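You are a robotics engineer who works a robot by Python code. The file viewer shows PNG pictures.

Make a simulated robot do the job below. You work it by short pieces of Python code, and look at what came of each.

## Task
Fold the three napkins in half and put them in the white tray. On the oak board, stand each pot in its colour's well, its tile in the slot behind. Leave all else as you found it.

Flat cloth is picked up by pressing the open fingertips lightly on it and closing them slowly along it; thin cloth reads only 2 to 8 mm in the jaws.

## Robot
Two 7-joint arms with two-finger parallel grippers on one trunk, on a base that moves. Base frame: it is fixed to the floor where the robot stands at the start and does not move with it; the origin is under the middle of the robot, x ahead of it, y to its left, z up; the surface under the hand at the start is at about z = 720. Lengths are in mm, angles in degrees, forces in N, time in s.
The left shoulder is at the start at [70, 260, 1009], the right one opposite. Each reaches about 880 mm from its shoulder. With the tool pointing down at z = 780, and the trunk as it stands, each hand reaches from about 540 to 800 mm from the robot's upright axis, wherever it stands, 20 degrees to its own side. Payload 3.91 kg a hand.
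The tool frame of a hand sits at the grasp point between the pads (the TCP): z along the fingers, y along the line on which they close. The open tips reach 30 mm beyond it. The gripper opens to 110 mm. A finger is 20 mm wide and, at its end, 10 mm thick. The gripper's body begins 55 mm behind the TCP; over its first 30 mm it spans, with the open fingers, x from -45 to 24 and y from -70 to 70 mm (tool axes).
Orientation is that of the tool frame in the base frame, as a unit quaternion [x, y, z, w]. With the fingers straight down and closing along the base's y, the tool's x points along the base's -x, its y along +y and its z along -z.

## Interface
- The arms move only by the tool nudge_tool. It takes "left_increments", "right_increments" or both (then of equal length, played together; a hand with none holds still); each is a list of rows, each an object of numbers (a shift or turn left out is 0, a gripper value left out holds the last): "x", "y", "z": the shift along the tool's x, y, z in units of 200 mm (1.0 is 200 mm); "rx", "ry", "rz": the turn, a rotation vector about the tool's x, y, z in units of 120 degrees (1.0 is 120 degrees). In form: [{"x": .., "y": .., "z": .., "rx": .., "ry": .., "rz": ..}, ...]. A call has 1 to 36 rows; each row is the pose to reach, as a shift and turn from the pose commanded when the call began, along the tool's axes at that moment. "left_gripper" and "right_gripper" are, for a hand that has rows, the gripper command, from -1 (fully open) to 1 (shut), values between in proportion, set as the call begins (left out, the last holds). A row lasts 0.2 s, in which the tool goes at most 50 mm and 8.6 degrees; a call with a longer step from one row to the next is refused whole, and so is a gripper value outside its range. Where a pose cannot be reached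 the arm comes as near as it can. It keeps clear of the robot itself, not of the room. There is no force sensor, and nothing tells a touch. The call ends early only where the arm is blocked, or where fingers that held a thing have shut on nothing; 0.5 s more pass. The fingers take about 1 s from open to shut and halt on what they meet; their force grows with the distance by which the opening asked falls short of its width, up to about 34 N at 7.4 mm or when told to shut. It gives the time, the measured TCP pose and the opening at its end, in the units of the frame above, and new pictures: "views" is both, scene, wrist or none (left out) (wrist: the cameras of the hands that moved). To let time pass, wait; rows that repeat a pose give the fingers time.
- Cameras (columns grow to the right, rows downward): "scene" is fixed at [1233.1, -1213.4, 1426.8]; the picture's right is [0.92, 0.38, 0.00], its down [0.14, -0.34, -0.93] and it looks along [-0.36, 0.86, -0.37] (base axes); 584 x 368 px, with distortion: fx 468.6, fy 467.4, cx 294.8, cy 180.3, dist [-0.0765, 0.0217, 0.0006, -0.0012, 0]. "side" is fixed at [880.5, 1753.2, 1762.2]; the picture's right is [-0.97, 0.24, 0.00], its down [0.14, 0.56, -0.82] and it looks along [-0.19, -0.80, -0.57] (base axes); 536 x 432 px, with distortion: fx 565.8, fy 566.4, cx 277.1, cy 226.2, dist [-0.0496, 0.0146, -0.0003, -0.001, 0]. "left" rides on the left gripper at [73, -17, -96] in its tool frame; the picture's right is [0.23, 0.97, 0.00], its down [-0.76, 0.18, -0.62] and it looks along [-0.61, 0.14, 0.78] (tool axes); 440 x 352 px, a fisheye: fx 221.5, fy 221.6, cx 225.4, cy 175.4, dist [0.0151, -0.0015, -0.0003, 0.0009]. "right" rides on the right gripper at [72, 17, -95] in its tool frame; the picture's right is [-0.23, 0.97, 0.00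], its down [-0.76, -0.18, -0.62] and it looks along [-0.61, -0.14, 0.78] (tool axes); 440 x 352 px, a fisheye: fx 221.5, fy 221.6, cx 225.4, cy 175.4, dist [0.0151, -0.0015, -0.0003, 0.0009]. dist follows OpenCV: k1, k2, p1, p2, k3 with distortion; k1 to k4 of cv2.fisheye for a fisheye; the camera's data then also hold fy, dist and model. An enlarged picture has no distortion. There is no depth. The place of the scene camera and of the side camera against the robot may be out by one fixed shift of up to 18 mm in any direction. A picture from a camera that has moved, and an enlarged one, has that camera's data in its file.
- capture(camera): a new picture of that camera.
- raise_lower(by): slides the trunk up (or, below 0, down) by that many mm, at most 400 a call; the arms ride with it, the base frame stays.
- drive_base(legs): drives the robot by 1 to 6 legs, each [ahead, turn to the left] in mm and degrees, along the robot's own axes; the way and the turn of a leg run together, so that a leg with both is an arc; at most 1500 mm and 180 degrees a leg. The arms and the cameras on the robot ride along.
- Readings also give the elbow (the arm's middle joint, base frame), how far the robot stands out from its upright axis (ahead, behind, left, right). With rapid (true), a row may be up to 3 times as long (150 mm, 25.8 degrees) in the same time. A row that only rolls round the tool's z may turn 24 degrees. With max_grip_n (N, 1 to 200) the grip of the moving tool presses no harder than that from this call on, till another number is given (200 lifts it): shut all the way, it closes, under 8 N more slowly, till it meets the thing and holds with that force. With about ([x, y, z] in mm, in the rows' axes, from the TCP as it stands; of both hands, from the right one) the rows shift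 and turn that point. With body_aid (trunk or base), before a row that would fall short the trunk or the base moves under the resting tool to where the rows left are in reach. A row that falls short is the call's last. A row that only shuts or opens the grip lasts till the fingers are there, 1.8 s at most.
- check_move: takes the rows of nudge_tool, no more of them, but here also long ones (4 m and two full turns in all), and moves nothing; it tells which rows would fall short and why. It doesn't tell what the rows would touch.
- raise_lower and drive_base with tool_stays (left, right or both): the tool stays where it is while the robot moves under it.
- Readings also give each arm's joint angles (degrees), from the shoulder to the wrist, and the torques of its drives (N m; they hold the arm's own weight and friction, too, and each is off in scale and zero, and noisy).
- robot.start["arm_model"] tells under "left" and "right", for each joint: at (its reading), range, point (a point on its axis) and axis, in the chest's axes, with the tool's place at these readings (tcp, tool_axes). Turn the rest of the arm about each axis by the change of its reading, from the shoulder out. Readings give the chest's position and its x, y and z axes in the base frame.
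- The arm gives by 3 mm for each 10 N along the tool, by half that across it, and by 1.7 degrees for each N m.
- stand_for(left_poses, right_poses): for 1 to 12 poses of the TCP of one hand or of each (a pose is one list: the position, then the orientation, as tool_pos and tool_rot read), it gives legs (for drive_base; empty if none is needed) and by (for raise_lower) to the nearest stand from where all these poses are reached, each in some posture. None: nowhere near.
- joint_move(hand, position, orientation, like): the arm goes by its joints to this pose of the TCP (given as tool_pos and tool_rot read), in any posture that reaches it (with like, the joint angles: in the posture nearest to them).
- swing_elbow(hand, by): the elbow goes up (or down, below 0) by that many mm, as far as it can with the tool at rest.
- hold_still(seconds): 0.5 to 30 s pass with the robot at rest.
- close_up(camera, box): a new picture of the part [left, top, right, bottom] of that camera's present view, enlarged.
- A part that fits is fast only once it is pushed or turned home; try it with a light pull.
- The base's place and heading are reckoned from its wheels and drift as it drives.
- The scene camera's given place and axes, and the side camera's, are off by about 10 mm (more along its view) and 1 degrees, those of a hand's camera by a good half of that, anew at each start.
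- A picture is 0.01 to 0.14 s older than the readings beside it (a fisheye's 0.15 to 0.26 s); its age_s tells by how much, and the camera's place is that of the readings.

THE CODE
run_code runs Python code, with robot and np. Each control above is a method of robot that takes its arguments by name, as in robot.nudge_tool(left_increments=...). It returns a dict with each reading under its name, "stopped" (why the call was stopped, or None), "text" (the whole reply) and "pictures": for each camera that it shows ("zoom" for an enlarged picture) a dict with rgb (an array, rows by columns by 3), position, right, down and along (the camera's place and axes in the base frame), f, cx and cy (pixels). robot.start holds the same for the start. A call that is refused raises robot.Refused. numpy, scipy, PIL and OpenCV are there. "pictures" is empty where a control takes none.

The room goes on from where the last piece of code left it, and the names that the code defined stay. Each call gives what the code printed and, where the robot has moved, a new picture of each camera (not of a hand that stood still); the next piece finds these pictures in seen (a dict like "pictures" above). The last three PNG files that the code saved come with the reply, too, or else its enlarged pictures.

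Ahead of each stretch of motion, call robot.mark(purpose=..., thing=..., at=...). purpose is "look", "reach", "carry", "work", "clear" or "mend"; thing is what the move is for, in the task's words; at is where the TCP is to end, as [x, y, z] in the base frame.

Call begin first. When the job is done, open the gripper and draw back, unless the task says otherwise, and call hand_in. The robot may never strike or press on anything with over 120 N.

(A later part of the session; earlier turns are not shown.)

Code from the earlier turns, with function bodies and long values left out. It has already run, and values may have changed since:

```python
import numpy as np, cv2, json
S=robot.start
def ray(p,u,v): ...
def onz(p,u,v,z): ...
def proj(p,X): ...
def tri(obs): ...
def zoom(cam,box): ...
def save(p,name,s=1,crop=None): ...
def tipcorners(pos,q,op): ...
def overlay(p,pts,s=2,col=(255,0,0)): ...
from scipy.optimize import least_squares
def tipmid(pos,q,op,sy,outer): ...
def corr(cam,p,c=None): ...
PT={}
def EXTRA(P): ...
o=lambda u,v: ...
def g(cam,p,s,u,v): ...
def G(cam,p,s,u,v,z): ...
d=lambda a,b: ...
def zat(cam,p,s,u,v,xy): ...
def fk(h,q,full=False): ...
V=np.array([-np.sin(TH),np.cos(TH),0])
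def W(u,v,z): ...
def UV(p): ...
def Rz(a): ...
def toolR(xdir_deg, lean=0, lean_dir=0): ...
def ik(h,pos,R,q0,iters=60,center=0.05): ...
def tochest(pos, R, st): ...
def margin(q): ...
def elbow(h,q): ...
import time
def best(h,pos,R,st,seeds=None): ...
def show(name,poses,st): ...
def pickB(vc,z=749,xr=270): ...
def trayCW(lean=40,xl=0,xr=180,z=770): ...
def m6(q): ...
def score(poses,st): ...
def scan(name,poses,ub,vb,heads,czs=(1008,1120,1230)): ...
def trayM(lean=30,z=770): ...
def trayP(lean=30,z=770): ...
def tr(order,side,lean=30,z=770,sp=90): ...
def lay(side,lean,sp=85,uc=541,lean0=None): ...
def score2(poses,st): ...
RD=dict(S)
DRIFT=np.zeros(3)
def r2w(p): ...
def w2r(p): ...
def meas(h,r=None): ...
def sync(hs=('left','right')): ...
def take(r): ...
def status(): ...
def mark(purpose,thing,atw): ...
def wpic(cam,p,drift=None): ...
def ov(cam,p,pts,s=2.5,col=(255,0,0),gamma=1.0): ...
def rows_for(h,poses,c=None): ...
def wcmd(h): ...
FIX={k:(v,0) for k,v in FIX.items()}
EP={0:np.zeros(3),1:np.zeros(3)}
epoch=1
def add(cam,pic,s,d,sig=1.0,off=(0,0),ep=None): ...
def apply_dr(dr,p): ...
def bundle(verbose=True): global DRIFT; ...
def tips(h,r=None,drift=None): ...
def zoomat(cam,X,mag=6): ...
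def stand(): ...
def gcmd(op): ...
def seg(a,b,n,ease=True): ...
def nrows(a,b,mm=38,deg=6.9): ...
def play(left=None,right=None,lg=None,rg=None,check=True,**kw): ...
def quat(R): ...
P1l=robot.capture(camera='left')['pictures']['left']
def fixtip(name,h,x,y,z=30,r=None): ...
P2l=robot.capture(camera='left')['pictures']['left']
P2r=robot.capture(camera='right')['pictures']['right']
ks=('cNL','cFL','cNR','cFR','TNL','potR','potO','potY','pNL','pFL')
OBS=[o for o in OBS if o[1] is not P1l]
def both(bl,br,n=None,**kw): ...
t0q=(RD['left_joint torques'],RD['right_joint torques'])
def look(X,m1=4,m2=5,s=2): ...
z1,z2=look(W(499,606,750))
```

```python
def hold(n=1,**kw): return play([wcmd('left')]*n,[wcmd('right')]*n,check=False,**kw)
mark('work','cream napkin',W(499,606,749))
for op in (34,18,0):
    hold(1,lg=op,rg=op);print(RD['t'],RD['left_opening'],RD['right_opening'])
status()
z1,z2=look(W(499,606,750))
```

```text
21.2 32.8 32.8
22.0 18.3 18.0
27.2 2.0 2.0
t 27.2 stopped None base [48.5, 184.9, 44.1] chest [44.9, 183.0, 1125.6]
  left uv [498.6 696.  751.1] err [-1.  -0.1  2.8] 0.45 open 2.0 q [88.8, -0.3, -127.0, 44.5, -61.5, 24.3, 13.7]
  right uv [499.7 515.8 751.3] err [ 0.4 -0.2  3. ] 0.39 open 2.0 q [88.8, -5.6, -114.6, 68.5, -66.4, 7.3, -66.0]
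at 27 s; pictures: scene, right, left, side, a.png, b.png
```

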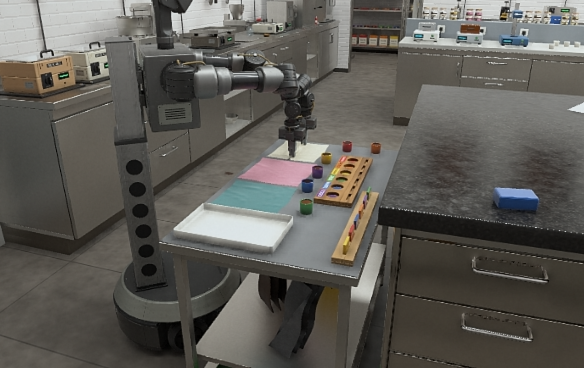

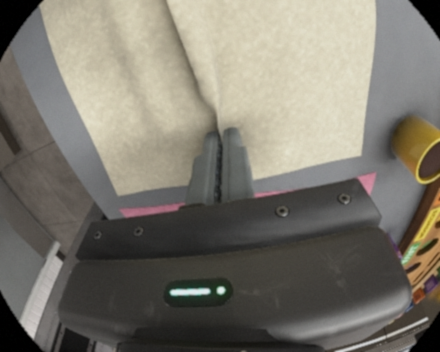

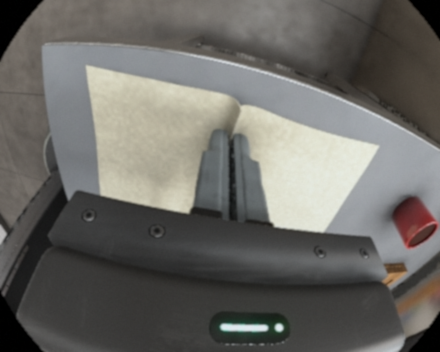

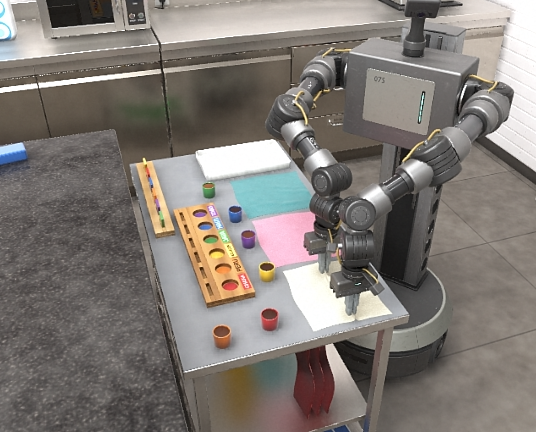

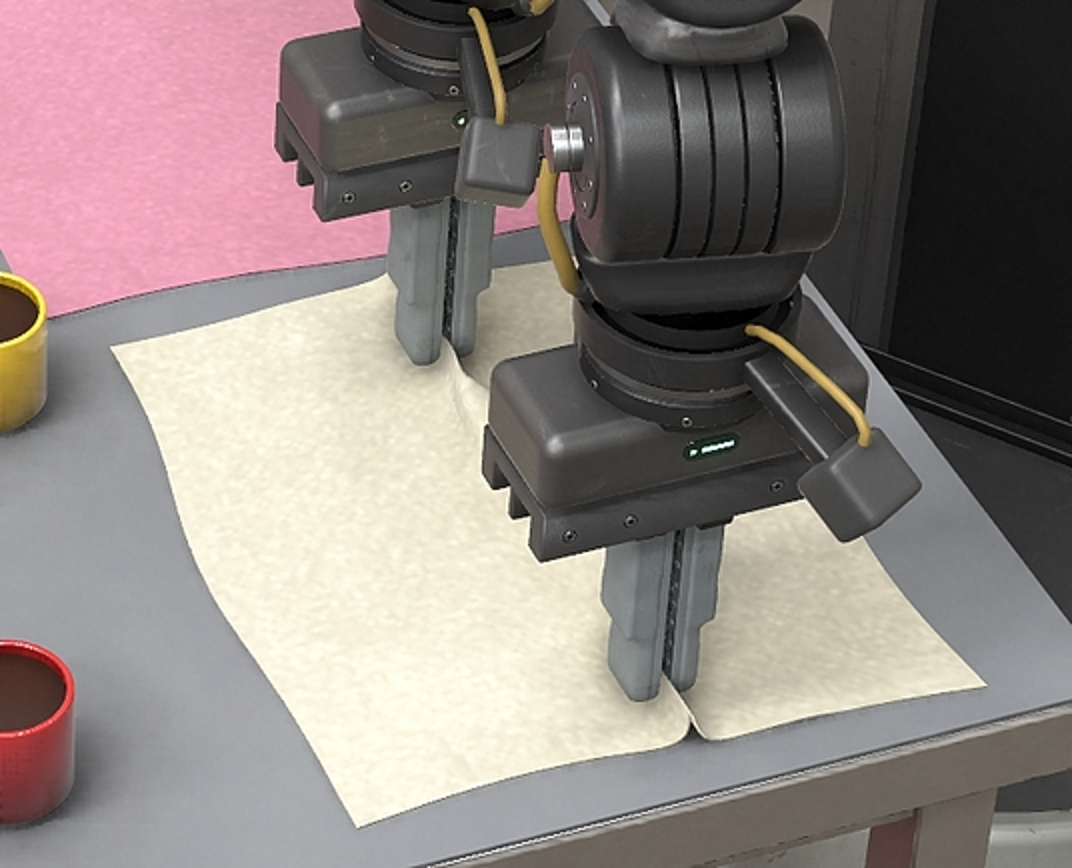

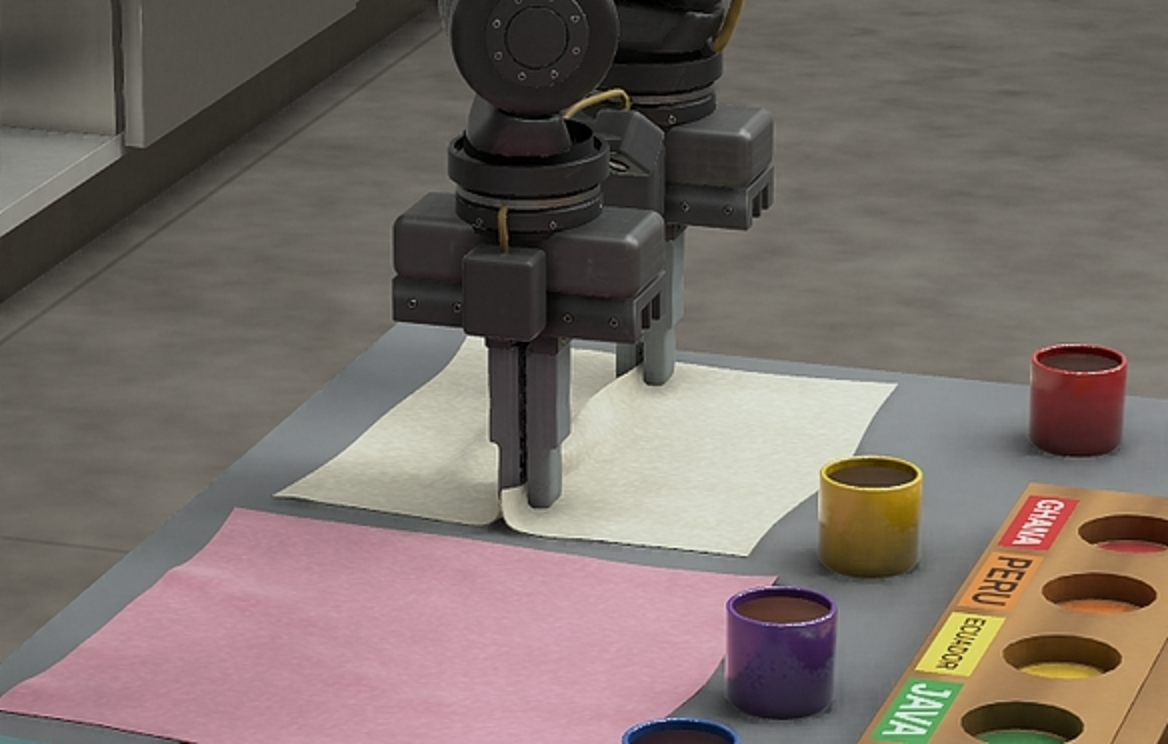

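```python
mark('work','cream napkin',W(499,606,915))
both((W(499.6,695.5,915),toolR(90)),(W(499.3,516.5,915),toolR(90)),12);status()
z1,z2=look(W(499,606,820))
```

```text
t 30.1 stopped None base [48.5, 184.9, 44.1] chest [45.8, 184.0, 1127.8]
  left uv [499.5 696.  914.9] err [-0.2  0.5 -0.1] 0.31 open 2.0 q [105.3, 2.7, -121.5, 53.5, -73.8, 30.1, 13.1]
  right uv [499.6 516.6 915.1] err [0.3 0.1 0.1] 0.26 open 2.0 q [108.9, -3.9, -113.0, 78.5, -69.5, 23.0, -59.1]
at 30 s; pictures: scene, right, left, side, a.png, b.png
```

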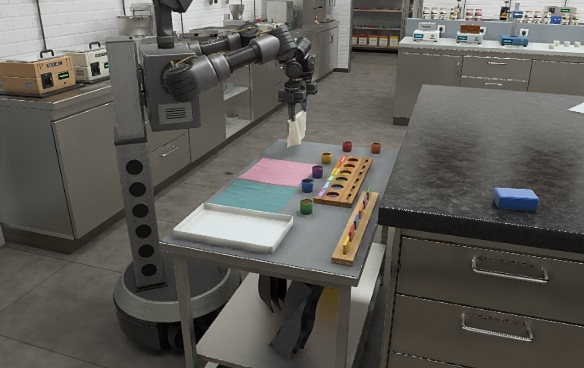

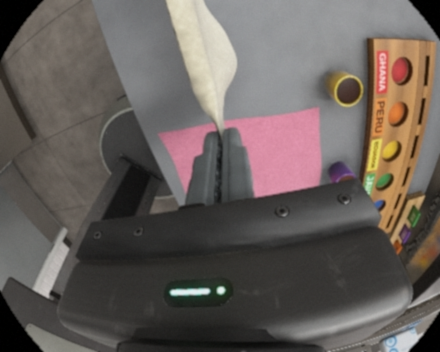

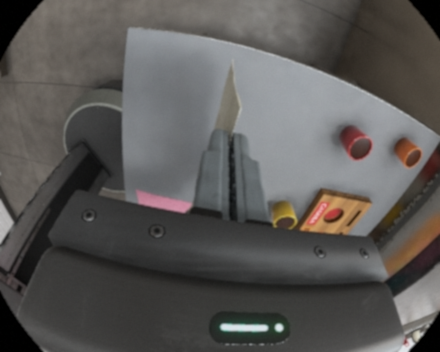

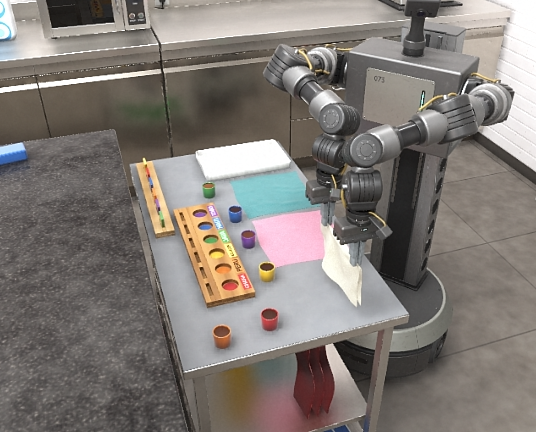

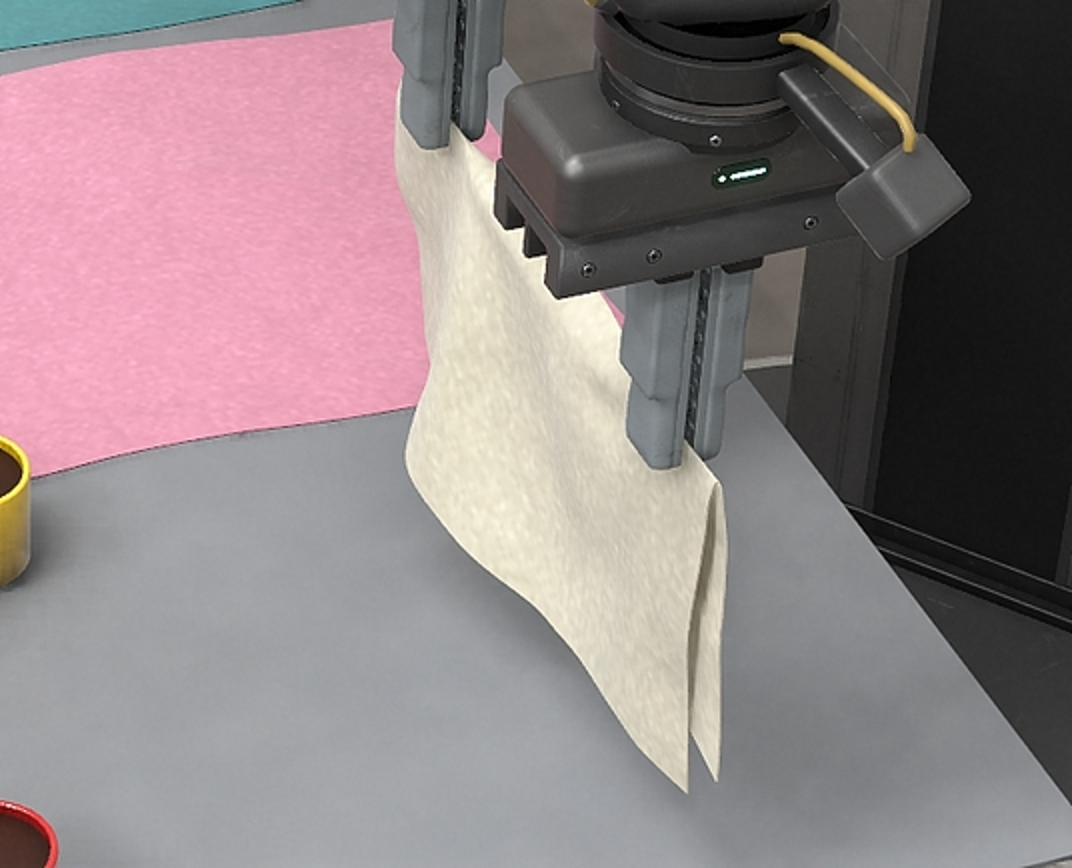

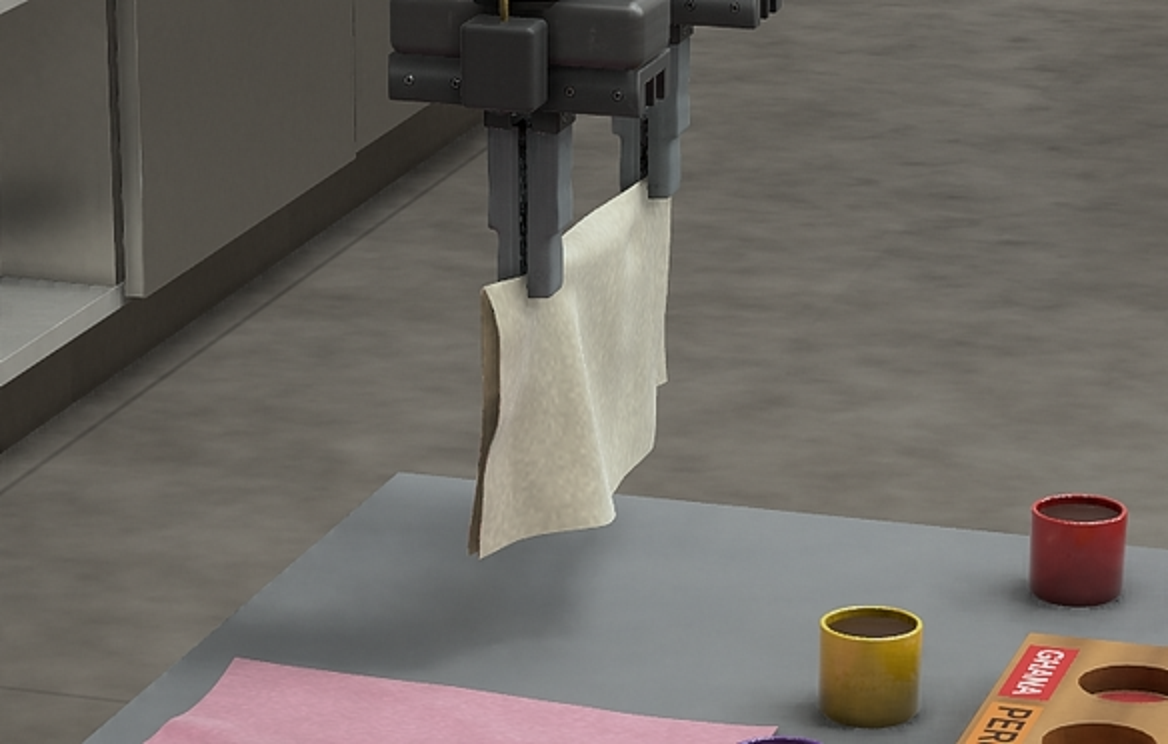

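```python
status()
print('hem corner', UV(tri([g('side',z1,2,688,793),g('scene',z2,2,666,382)])[0]))
def layM(lean,v0=-92,sp=89.5,uc=541,zf=723):
    out=[]
    for dv,hh in ((0,128),(-60,76),(-125,10),(-140,45)):
        R=toolR(0,lean,270)
        for h,u in (('left',uc+sp),('right',uc-sp)):
            out.append((h,W(u,v0+dv,zf+hh)-30*R[:,2],R))
    return out
st=stand();t0=time.time()
for v0 in(-92,-116):
  for lean in (0,10,18):
    for cz in (1090,1128,1160):
        print(v0,lean,cz,' '.join(f'{hd}:{score2(layM(lean,v0),(st[0],st[1],hd,cz))[0]:.0f}' for hd in range(-54,-35,3)))
print(time.time()-t0)
```

```text
t 30.1 stopped None base [48.5, 184.9, 44.1] chest [45.8, 184.0, 1127.8]
  left uv [499.5 696.  914.9] err [-0.2  0.5 -0.1] 0.31 open 2.0 q [105.3, 2.7, -121.5, 53.5, -73.8, 30.1, 13.1]
  right uv [499.6 516.6 915.1] err [0.3 0.1 0.1] 0.26 open 2.0 q [108.9, -3.9, -113.0, 78.5, -69.5, 23.0, -59.1]
hem corner [499.3 736.1 780.1]
-92 0 1090 -54:-1 -51:2 -48:6 -45:4 -42:-1 -39:-1 -36:-1
-92 0 1128 -54:-1 -51:2 -48:6 -45:1 -42:-1 -39:-1 -36:-1
-92 0 1160 -54:-1 -51:2 -48:6 -45:9 -42:12 -39:-1 -36:-1
-92 10 1090 -54:-1 -51:-1 -48:-1 -45:-1 -42:-1 -39:-1 -36:-1
-92 10 1128 -54:-1 -51:-1 -48:-1 -45:-1 -42:-1 -39:-1 -36:-1
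-92 10 1160 -54:-1 -51:-1 -48:-1 -45:-1 -42:-1 -39:-1 -36:-1
-92 18 1090 -54:-1 -51:-1 -48:-1 -45:-1 -42:-1 -39:-1 -36:-1
-92 18 1128 -54:-1 -51:-1 -48:-1 -45:-1 -42:-1 -39:-1 -36:-1
-92 18 1160 -54:-1 -51:-1 -48:-1 -45:-1 -42:-1 -39:-1 -36:-1
-116 0 1090 -54:0 -51:4 -48:-1 -45:-1 -42:-1 -39:-1 -36:-1
-116 0 1128 -54:0 -51:4 -48:-1 -45:-1 -42:-1 -39:-1 -36:-1
-116 0 1160 -54:0 -51:4 -48:8 -45:-1 -42:-1 -39:-1 -36:-1
-116 10 1090 -54:-1 -51:-1 -48:-1 -45:-1 -42:-1 -39:-1 -36:-1
-116 10 1128 -54:-1 -51:-1 -48:-1 -45:-1 -42:-1 -39:-1 -36:-1
-116 10 1160 -54:-1 -51:-1 -48:-1 -45:-1 -42:-1 -39:-1 -36:-1
-116 18 1090 -54:-1 -51:-1 -48:-1 -45:-1 -42:-1 -39:-1 -36:-1
-116 18 1128 -54:-1 -51:-1 -48:-1 -45:-1 -42:-1 -39:-1 -36:-1
-116 18 1160 -54:-1 -51:-1 -48:-1 -45:-1 -42:-1 -39:-1 -36:-1
20.127429723739624
at 30 s; pictures: none, as the robot has not moved
```

```python
SP=89.5
def pair(u,v,z,yaw,lean,sp=None):
    # (u,v,z): midpoint of the fingertips; yaw: direction right->left hand; body leans to yaw+90
    sp=SP if sp is None else sp
    R=toolR(yaw,lean,yaw+90);dv=R[:,0];m=W(u,v,z)-30*R[:,2]
    return (m+sp*dv,R),(m-sp*dv,R)
def pairpath(keys,ns):
    L=[];Rr=[]
    for a,b,n in zip(keys[:-1],keys[1:],ns):
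        for i in range(1,n+1):
            s=i/n
            if n>3: s=0.6*s+0.4*(3*s*s-2*s**3)
            l,r=pair(*(np.array(a,float)+(np.array(b,float)-np.array(a,float))*s));L.append(l);Rr.append(r)
    return L,Rr
def preturn(key,hd_to):
    st=stand();a=np.radians(st[2]-hd_to);c,s=np.cos(a),np.sin(a);du,dv=key[0]-st[0],key[1]-st[1]
    return (st[0]+c*du-s*dv,st[1]+s*du+c*dv,key[2],key[3]+st[2]-hd_to,key[4])
HD=-35.5
k0=(499.45,606,885,90,0);k1=preturn((541,-250,910,0,18),HD);print(k1)
L,Rr=pairpath([k0,k1],[9])
# dry run of the laying arc in the present stand (same arm motion)
arc=[preturn(k,HD) for k in ((541,-258,840,0,18),(541,-200,795,0,18),(541,-135,735,0,18),(541,-100,790,0,18))]
L2,R2=zip(*[pair(*k) for k in arc])
print(robot.check_move(left_increments=rows_for('left',L+list(L2)),right_increments=rows_for('right',Rr+list(R2)))['text'])
```

```text
(np.float64(614.4847593712533), np.float64(511.44268402448984), 910, np.float64(73.46647216117469), 18)
every row is in reach
at 31 s; pictures: scene, side
```

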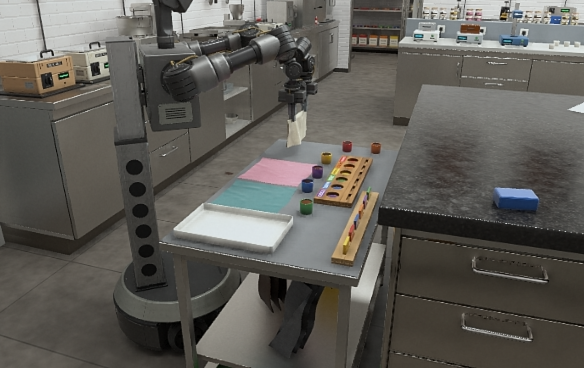

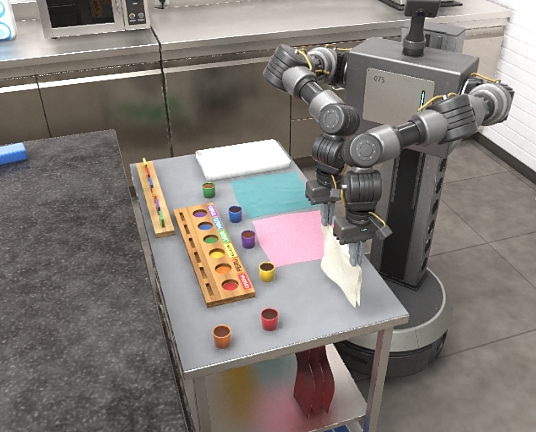

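```python
def turn_to(hd):
    global epoch
    a=hd-stand()[2]
    r=take(robot.drive_base(legs=[[0,float(a)]]));sync()
    EP[epoch+1]=EP[epoch].copy();epoch+=1
    return r
mark('carry','cream napkin',W(541,-130,762))
play(L,Rr);status()
turn_to(HD);status();print(stand())
T=np.vstack([tips('left'),tips('right')])
z1=zoomat('side',T.mean(0)-[0,0,70],3.5);z2=zoomat('scene',T.mean(0)-[0,0,70],3)
save(ov('side',z1,T,2),'a.png');save(ov('scene',z2,T,2),'b.png')
```

```text
t 33.7 stopped None base [48.5, 184.9, 44.1] chest [45.9, 184.1, 1129.0]
  left uv [630.7 600.4 938.4] err [-0.5  0.4 -0.1] 0.23 open 2.0 q [103.0, -10.4, -119.8, 38.2, -58.4, 33.0, 5.3]
  right uv [580.6 428.1 938.5] err [ 0.5 -0.1 -0. ] 0.24 open 2.0 q [117.8, 2.2, -123.1, 94.5, -71.4, 14.6, -38.9]
t 37.4 stopped None base [48.6, 183.9, -30.6] chest [46.3, 184.2, 1129.0]
  left uv [ 621.3 -253.5  938.6] err [0. 0. 0.] 0.0 open 2.0 q [103.0, -10.4, -119.7, 38.2, -58.4, 33.0, 5.3]
  right uv [ 441.7 -250.2  938.6] err [0. 0. 0.] 0.0 open 2.0 q [117.8, 2.2, -123.0, 94.5, -71.4, 14.6, -39.0]
(np.float64(68.1023552891283), np.float64(180.09917326027994), np.float64(-36.86648508260144), np.float64(1128.9999999999998))
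at 37 s; pictures: scene, right, left, side, a.png, b.png
```

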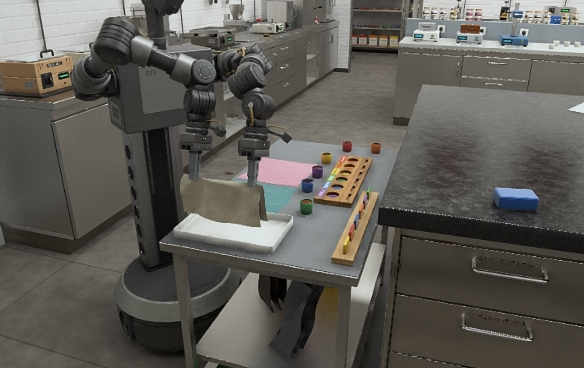

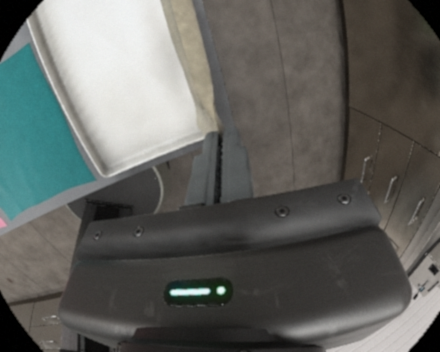

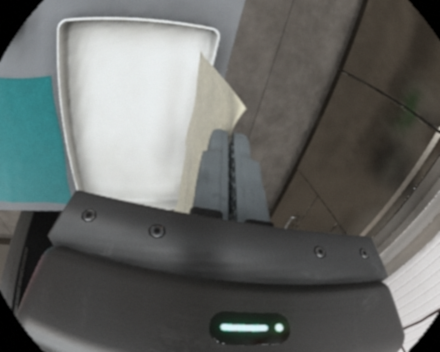

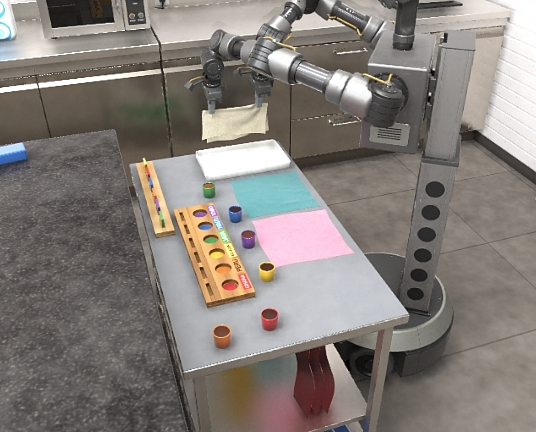

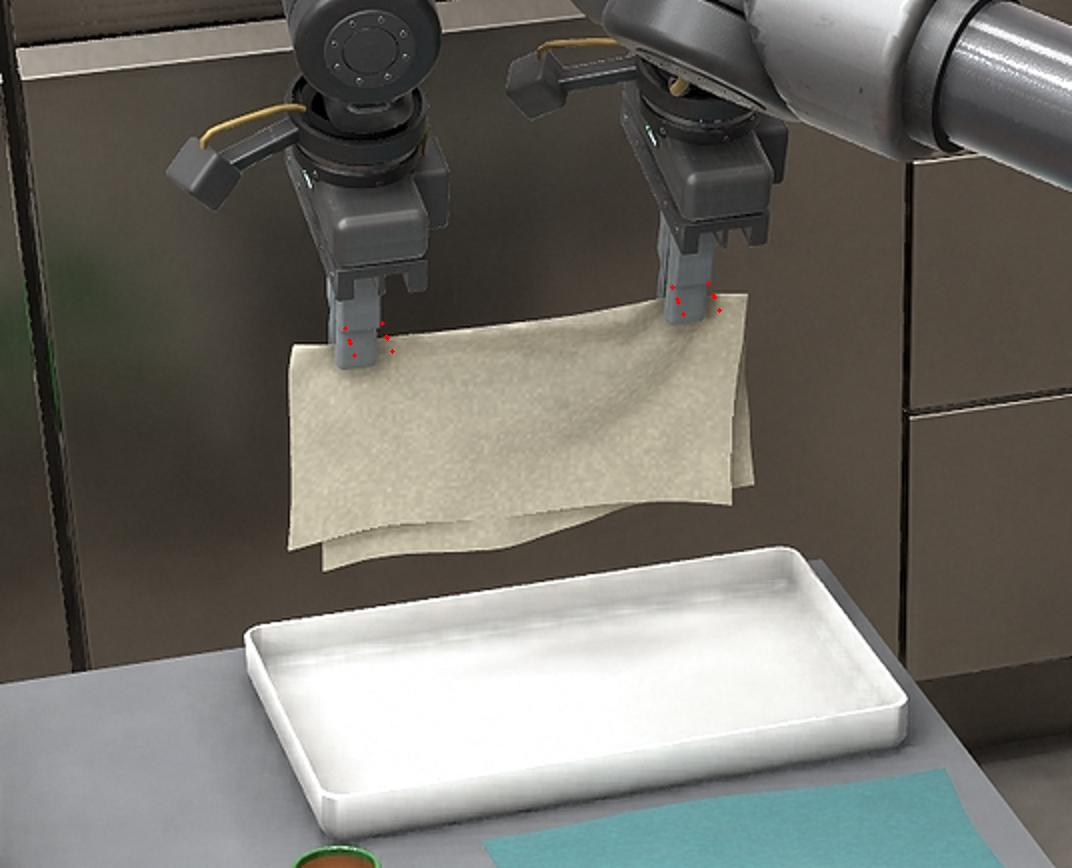

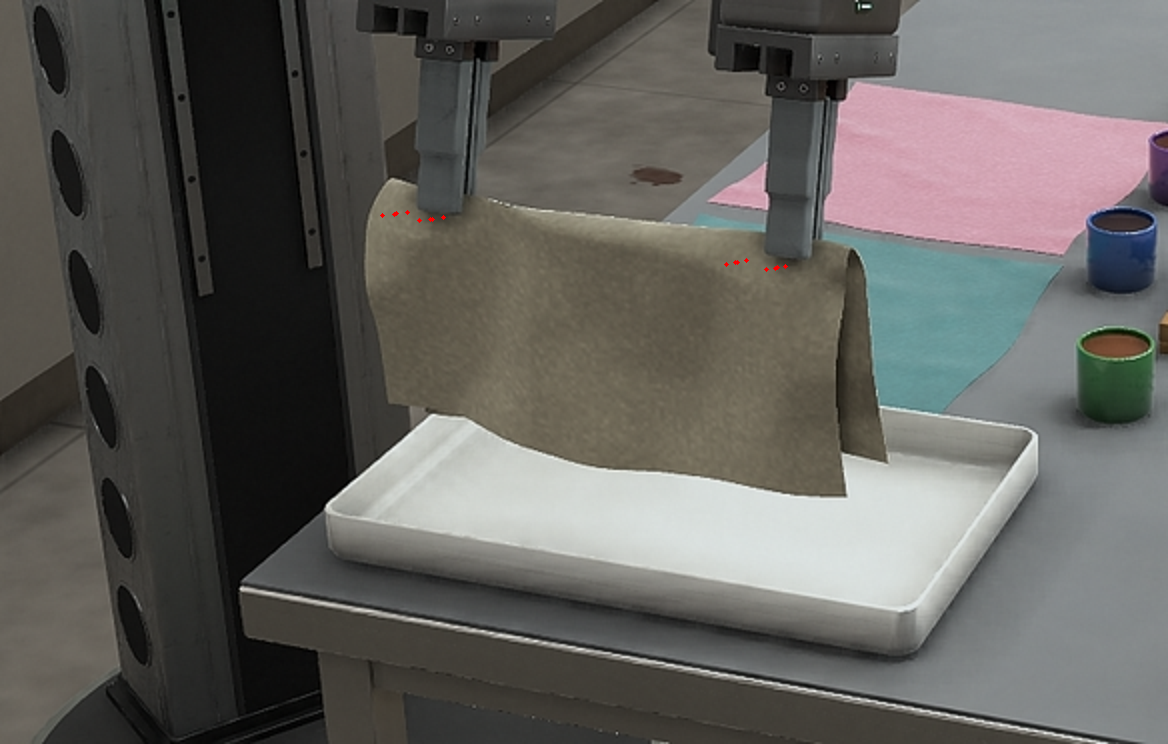

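```python
def locate(verbose=True):
    global DRIFT
    ob=[o for o in OBS if o[6]==epoch]
    def res(dr):
        r=[]
        for o in ob:
            X=apply_dr(dr,FIX[o[4]][0]) if o[4] in FIX else PT[o[4]]
            r+=list((proj(wpic(o[0],o[1],dr),X)[0]-[o[2],o[3]])/o[5])
        c=np.array(RD['chest position']);r+=list((apply_dr(dr,c)-apply_dr(EP[epoch-1],c))[:2]/6)
        return np.array(r)
    s=least_squares(res,EP[epoch],loss='soft_l1',f_scale=2);EP[epoch]=s.x;DRIFT=s.x.copy()
    if verbose: print('drift',[round(float(a),2) for a in s.x],'res',res(s.x).round(1),'stand',np.round(stand(),1))
def tipobs(cam,pic,s,d,sig=0.8):
    # d: {(hand,sy): (u,v)} middle of a finger's outer bottom edge
    for (h,sy),uv in d.items():
        nm=f'{h}_{epoch}_{len(FIX)}';fixtip(nm,h,0,sy*(RD[h+'_opening']/2+9.3),29.5);add(cam,pic,s,{nm:uv},sig)
tipobs('side',z1,2,{('left',-1):(357,368),('right',-1):(684,323)})
tipobs('scene',z2,2,{('right',1):(439,213),('left',1):(787,258)})
locate();status()
z1=zoomat('side',W(541,-250,830),4.5);z2=zoomat('scene',W(541,-250,830),3.5)
T=np.vstack([tips('left'),tips('right')])
save(ov('side',z1,T,2),'a.png');save(ov('scene',z2,T,2),'b.png')
```

```text
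drift [7.75, 1.77, 0.66] res [-0.8 -0.9  0.2 -1.2 -0.4 -1.1  0.3 -1.5  0.2  0.1] stand [  69.2  180.8  -35.3 1129. ]
t 37.4 stopped None base [48.6, 183.9, -30.6] chest [46.3, 184.2, 1129.0]
  left uv [ 634.1 -237.4  938.6] err [0. 0. 0.] 0.0 open 2.0 q [103.0, -10.4, -119.7, 38.2, -58.4, 33.0, 5.3]
  right uv [ 454.6 -239.1  938.6] err [0. 0. 0.] 0.0 open 2.0 q [117.8, 2.2, -123.0, 94.5, -71.4, 14.6, -39.0]
at 39 s; pictures: a.png, b.png
```

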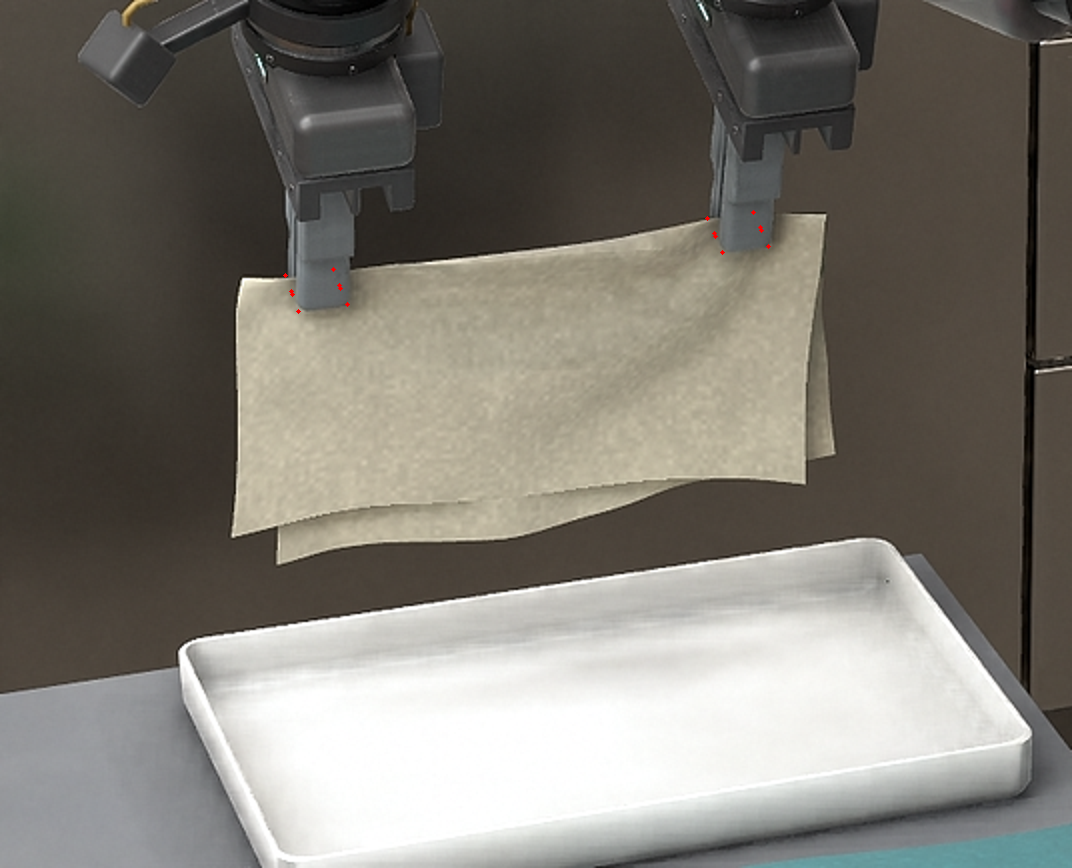

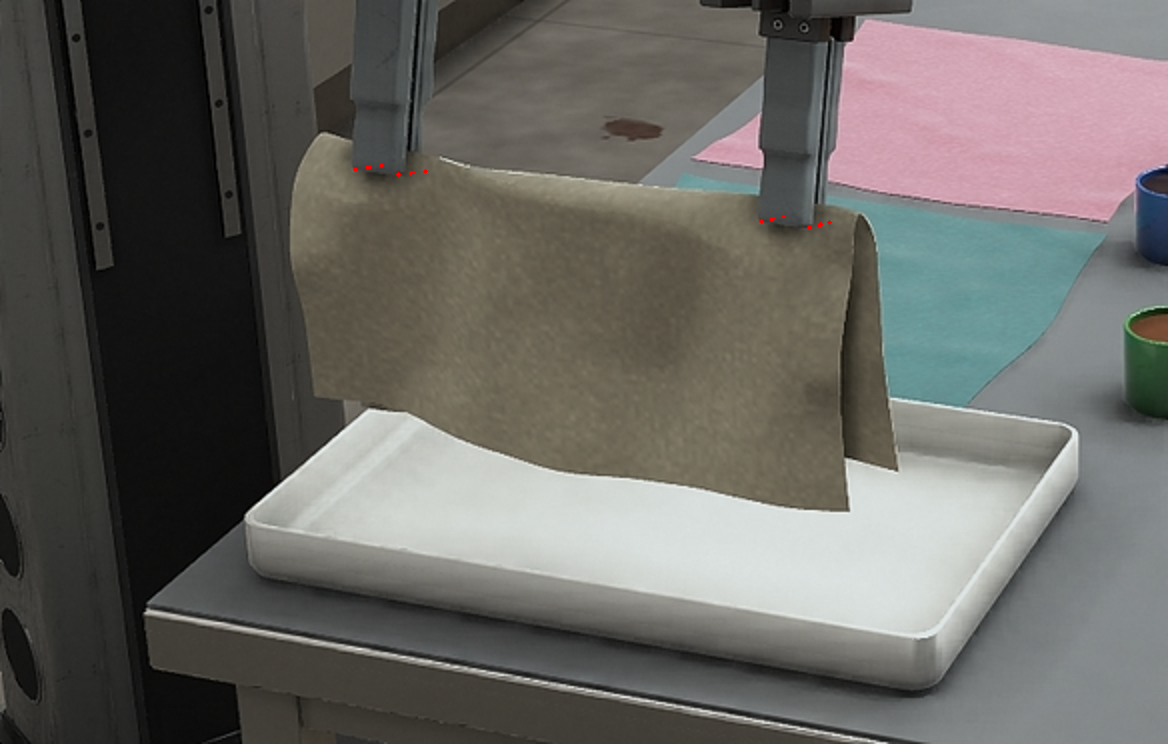

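```python
def T2(a,b,za=None,zb=None,s=2):
    X,e=tri([g('side',za or z1,s,*a),g('scene',zb or z2,s,*b)]);return UV(X),round(e[0],1)
print('+v layer far corner',T2((231,538),(899,471)))
print('-v layer far corner',T2((277,564),(850,512)))
print('-v layer near corner',T2((835,454),(314,396)))
print('fold far',T2((243,279),(860,211)),'fold near',T2((826,215),(324,132)))
for uv in((806,485),(500,497),(690,478)):
    o,dd=ray(*g('side',z1,2,*uv));t=(-255-o@V)/(dd@V);print('+v hem',UV(o+t*dd))
for uv in((500,538),(400,542)):
    o,dd=ray(*g('side',z1,2,*uv));t=(-262-o@V)/(dd@V);print('-v hem',UV(o+t*dd))
```

```text
+v layer far corner (array([ 676.5, -247.8,  805.7]), 0.7)
-v layer far corner (array([ 657.1, -254.4,  787.3]), 0.4)
-v layer near corner (array([ 411.2, -252.7,  801.3]), 0.6)
fold far (array([ 662.9, -248.1,  918.5]), 0.6) fold near (array([ 419.1, -237.3,  917.7]), 0.8)
+v hem [ 424.1 -255.   787.1]
+v hem [ 559.9 -255.   802.5]
+v hem [ 476.1 -255.   798.4]
-v hem [ 559.1 -262.   780. ]
-v hem [ 602.6 -262.   785. ]
at 39 s; pictures: none, as the robot has not moved
```

```python
def curkey():
    (pl,Rl),(pr,Rr_)=wcmd('left'),wcmd('right')
    m=UV((pl+pr)/2+30*Rl[:,2]);dd=UV(pl-pr);yaw=np.degrees(np.arctan2(dd[1],dd[0]))
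    return (m[0],m[1],m[2],yaw,np.degrees(np.arccos(-Rl[2,2])))
def keypath(keys):
    L=[];Rr=[]
    for k in keys:
        l,r=pair(*k);L.append(l);Rr.append(r)
    return L,Rr
def laykeys(dv=0,dz=0,uc=541,lean=18):
    pts=[(-256,868),(-253,853),(-243,840),(-229,827),(-213,813),(-197,799),(-181,785),(-165,770),(-150,756),(-137,744),(-128,737),(-124,734)]
    return [(uc,v+dv,z+dz,0,lean) for v,z in pts]
k0=curkey();print(k0)
ks=laykeys()
L,Rr=pairpath([k0,ks[0]],[3]);L2,R2=keypath(ks[1:])
mark('carry','cream napkin',W(541,-115,762))
play(L+L2,Rr+R2);status()
z1,z2=look(W(541,-180,750),4.5,3.5)
```

```text
(np.float64(544.4547914568813), np.float64(-247.5621279633179), np.float64(910.0818227425084), np.float64(0.5342753039799708), np.float64(18.083361933058562))
t 41.8 stopped None base [48.7, 183.8, -30.5] chest [46.1, 183.6, 1129.8]
  left uv [ 630.6 -114.6  762.7] err [0.1 0.1 0.2] 0.23 open 2.0 q [88.5, 13.2, -113.9, 74.2, -48.4, 2.1, 8.8]
  right uv [ 450.9 -115.   762.5] err [-0.6 -0.3 -0. ] 0.3 open 2.0 q [97.1, -14.3, -126.6, 89.3, -68.3, 0.4, -22.7]
at 42 s; pictures: scene, right, left, side, a.png, b.png
```

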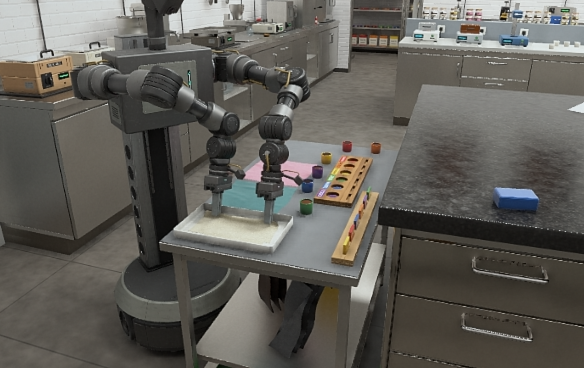

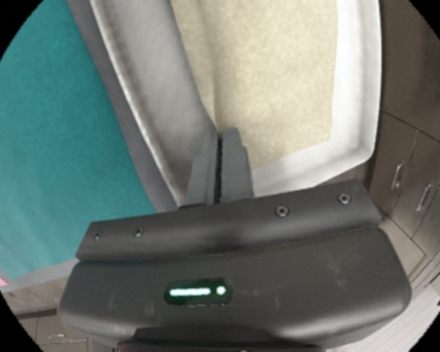

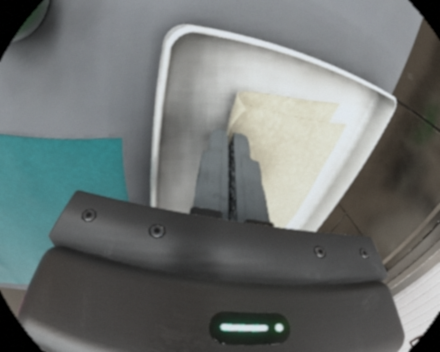

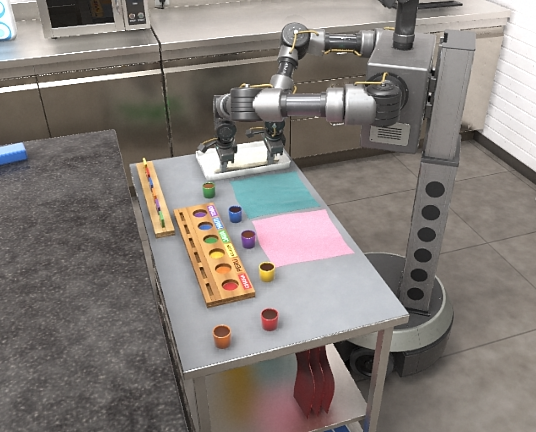

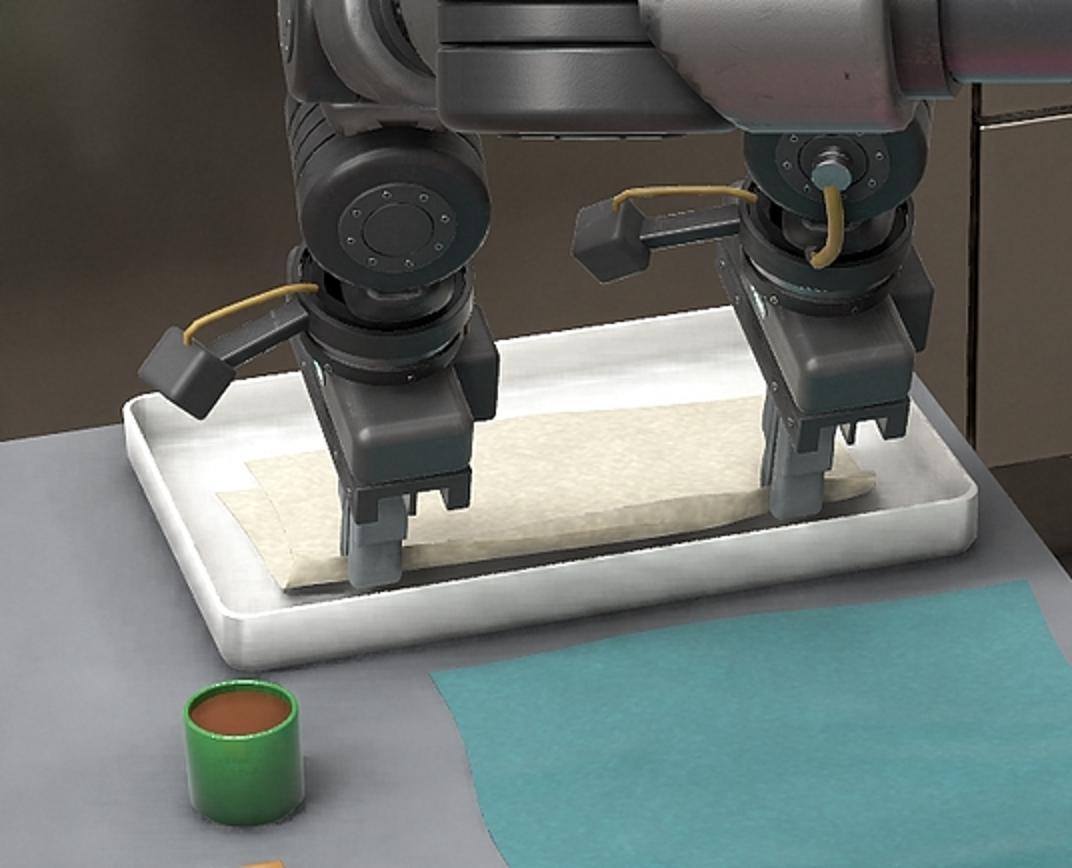

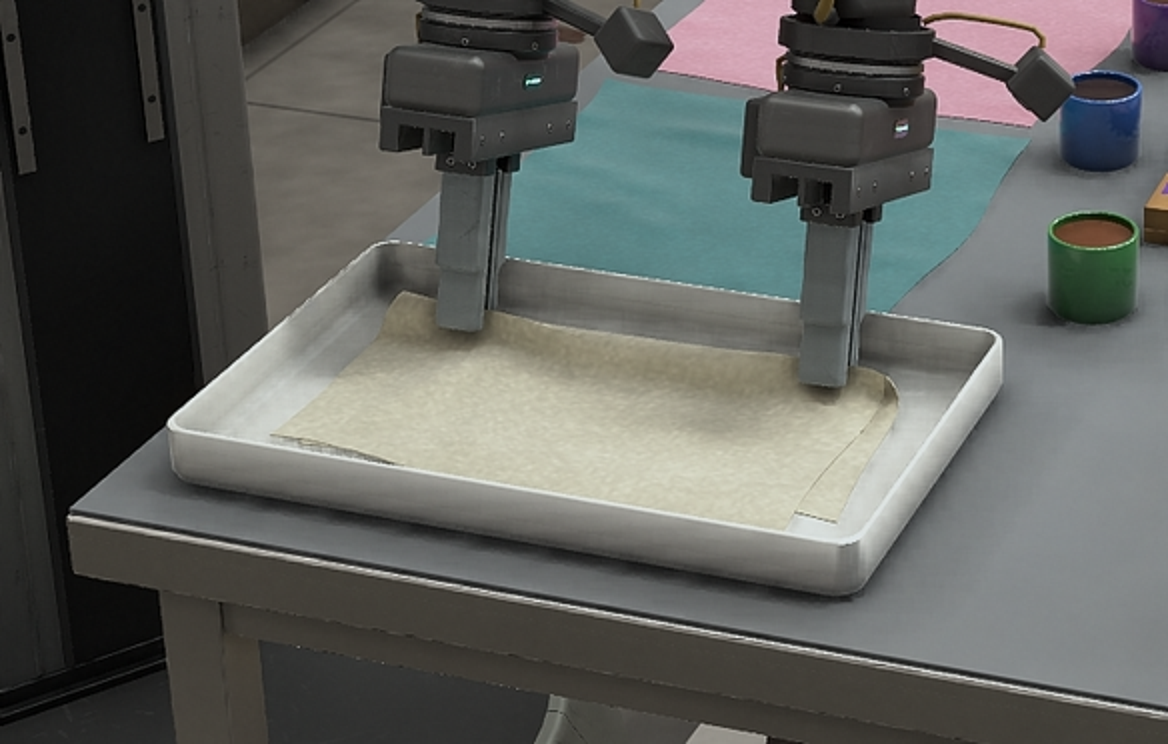

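```python
mark('clear','cream napkin',W(541,-95,810))
hold(1,lg=24,rg=24)
k0=curkey();HDP=18
k1=(541,-108,775,0,18);k2=preturn((498.6,339.2,800,90,0),HDP);print(k2)
L,Rr=pairpath([k0,k1],[4]);play(L,Rr);status()
z1,z2=look(W(541,-180,750),4.5,3.5)
```

```text
(np.float64(453.29779630928533), np.float64(-68.78791983926598), 800, np.float64(36.762891795363906), 0)
t 43.9 stopped None base [48.7, 183.8, -30.5] chest [46.1, 183.7, 1131.1]
  left uv [630.3 -98.3 803.6] err [-0.2  0.4  0.1] 0.23 open 24.0 q [93.2, 16.7, -113.2, 81.4, -50.7, 2.4, 12.0]
  right uv [451.4 -98.7 803.5] err [-0.1 -0.  -0. ] 0.34 open 24.0 q [101.4, -14.8, -122.4, 92.4, -71.2, 3.7, -20.4]
at 44 s; pictures: scene, right, left, side, a.png, b.png
```

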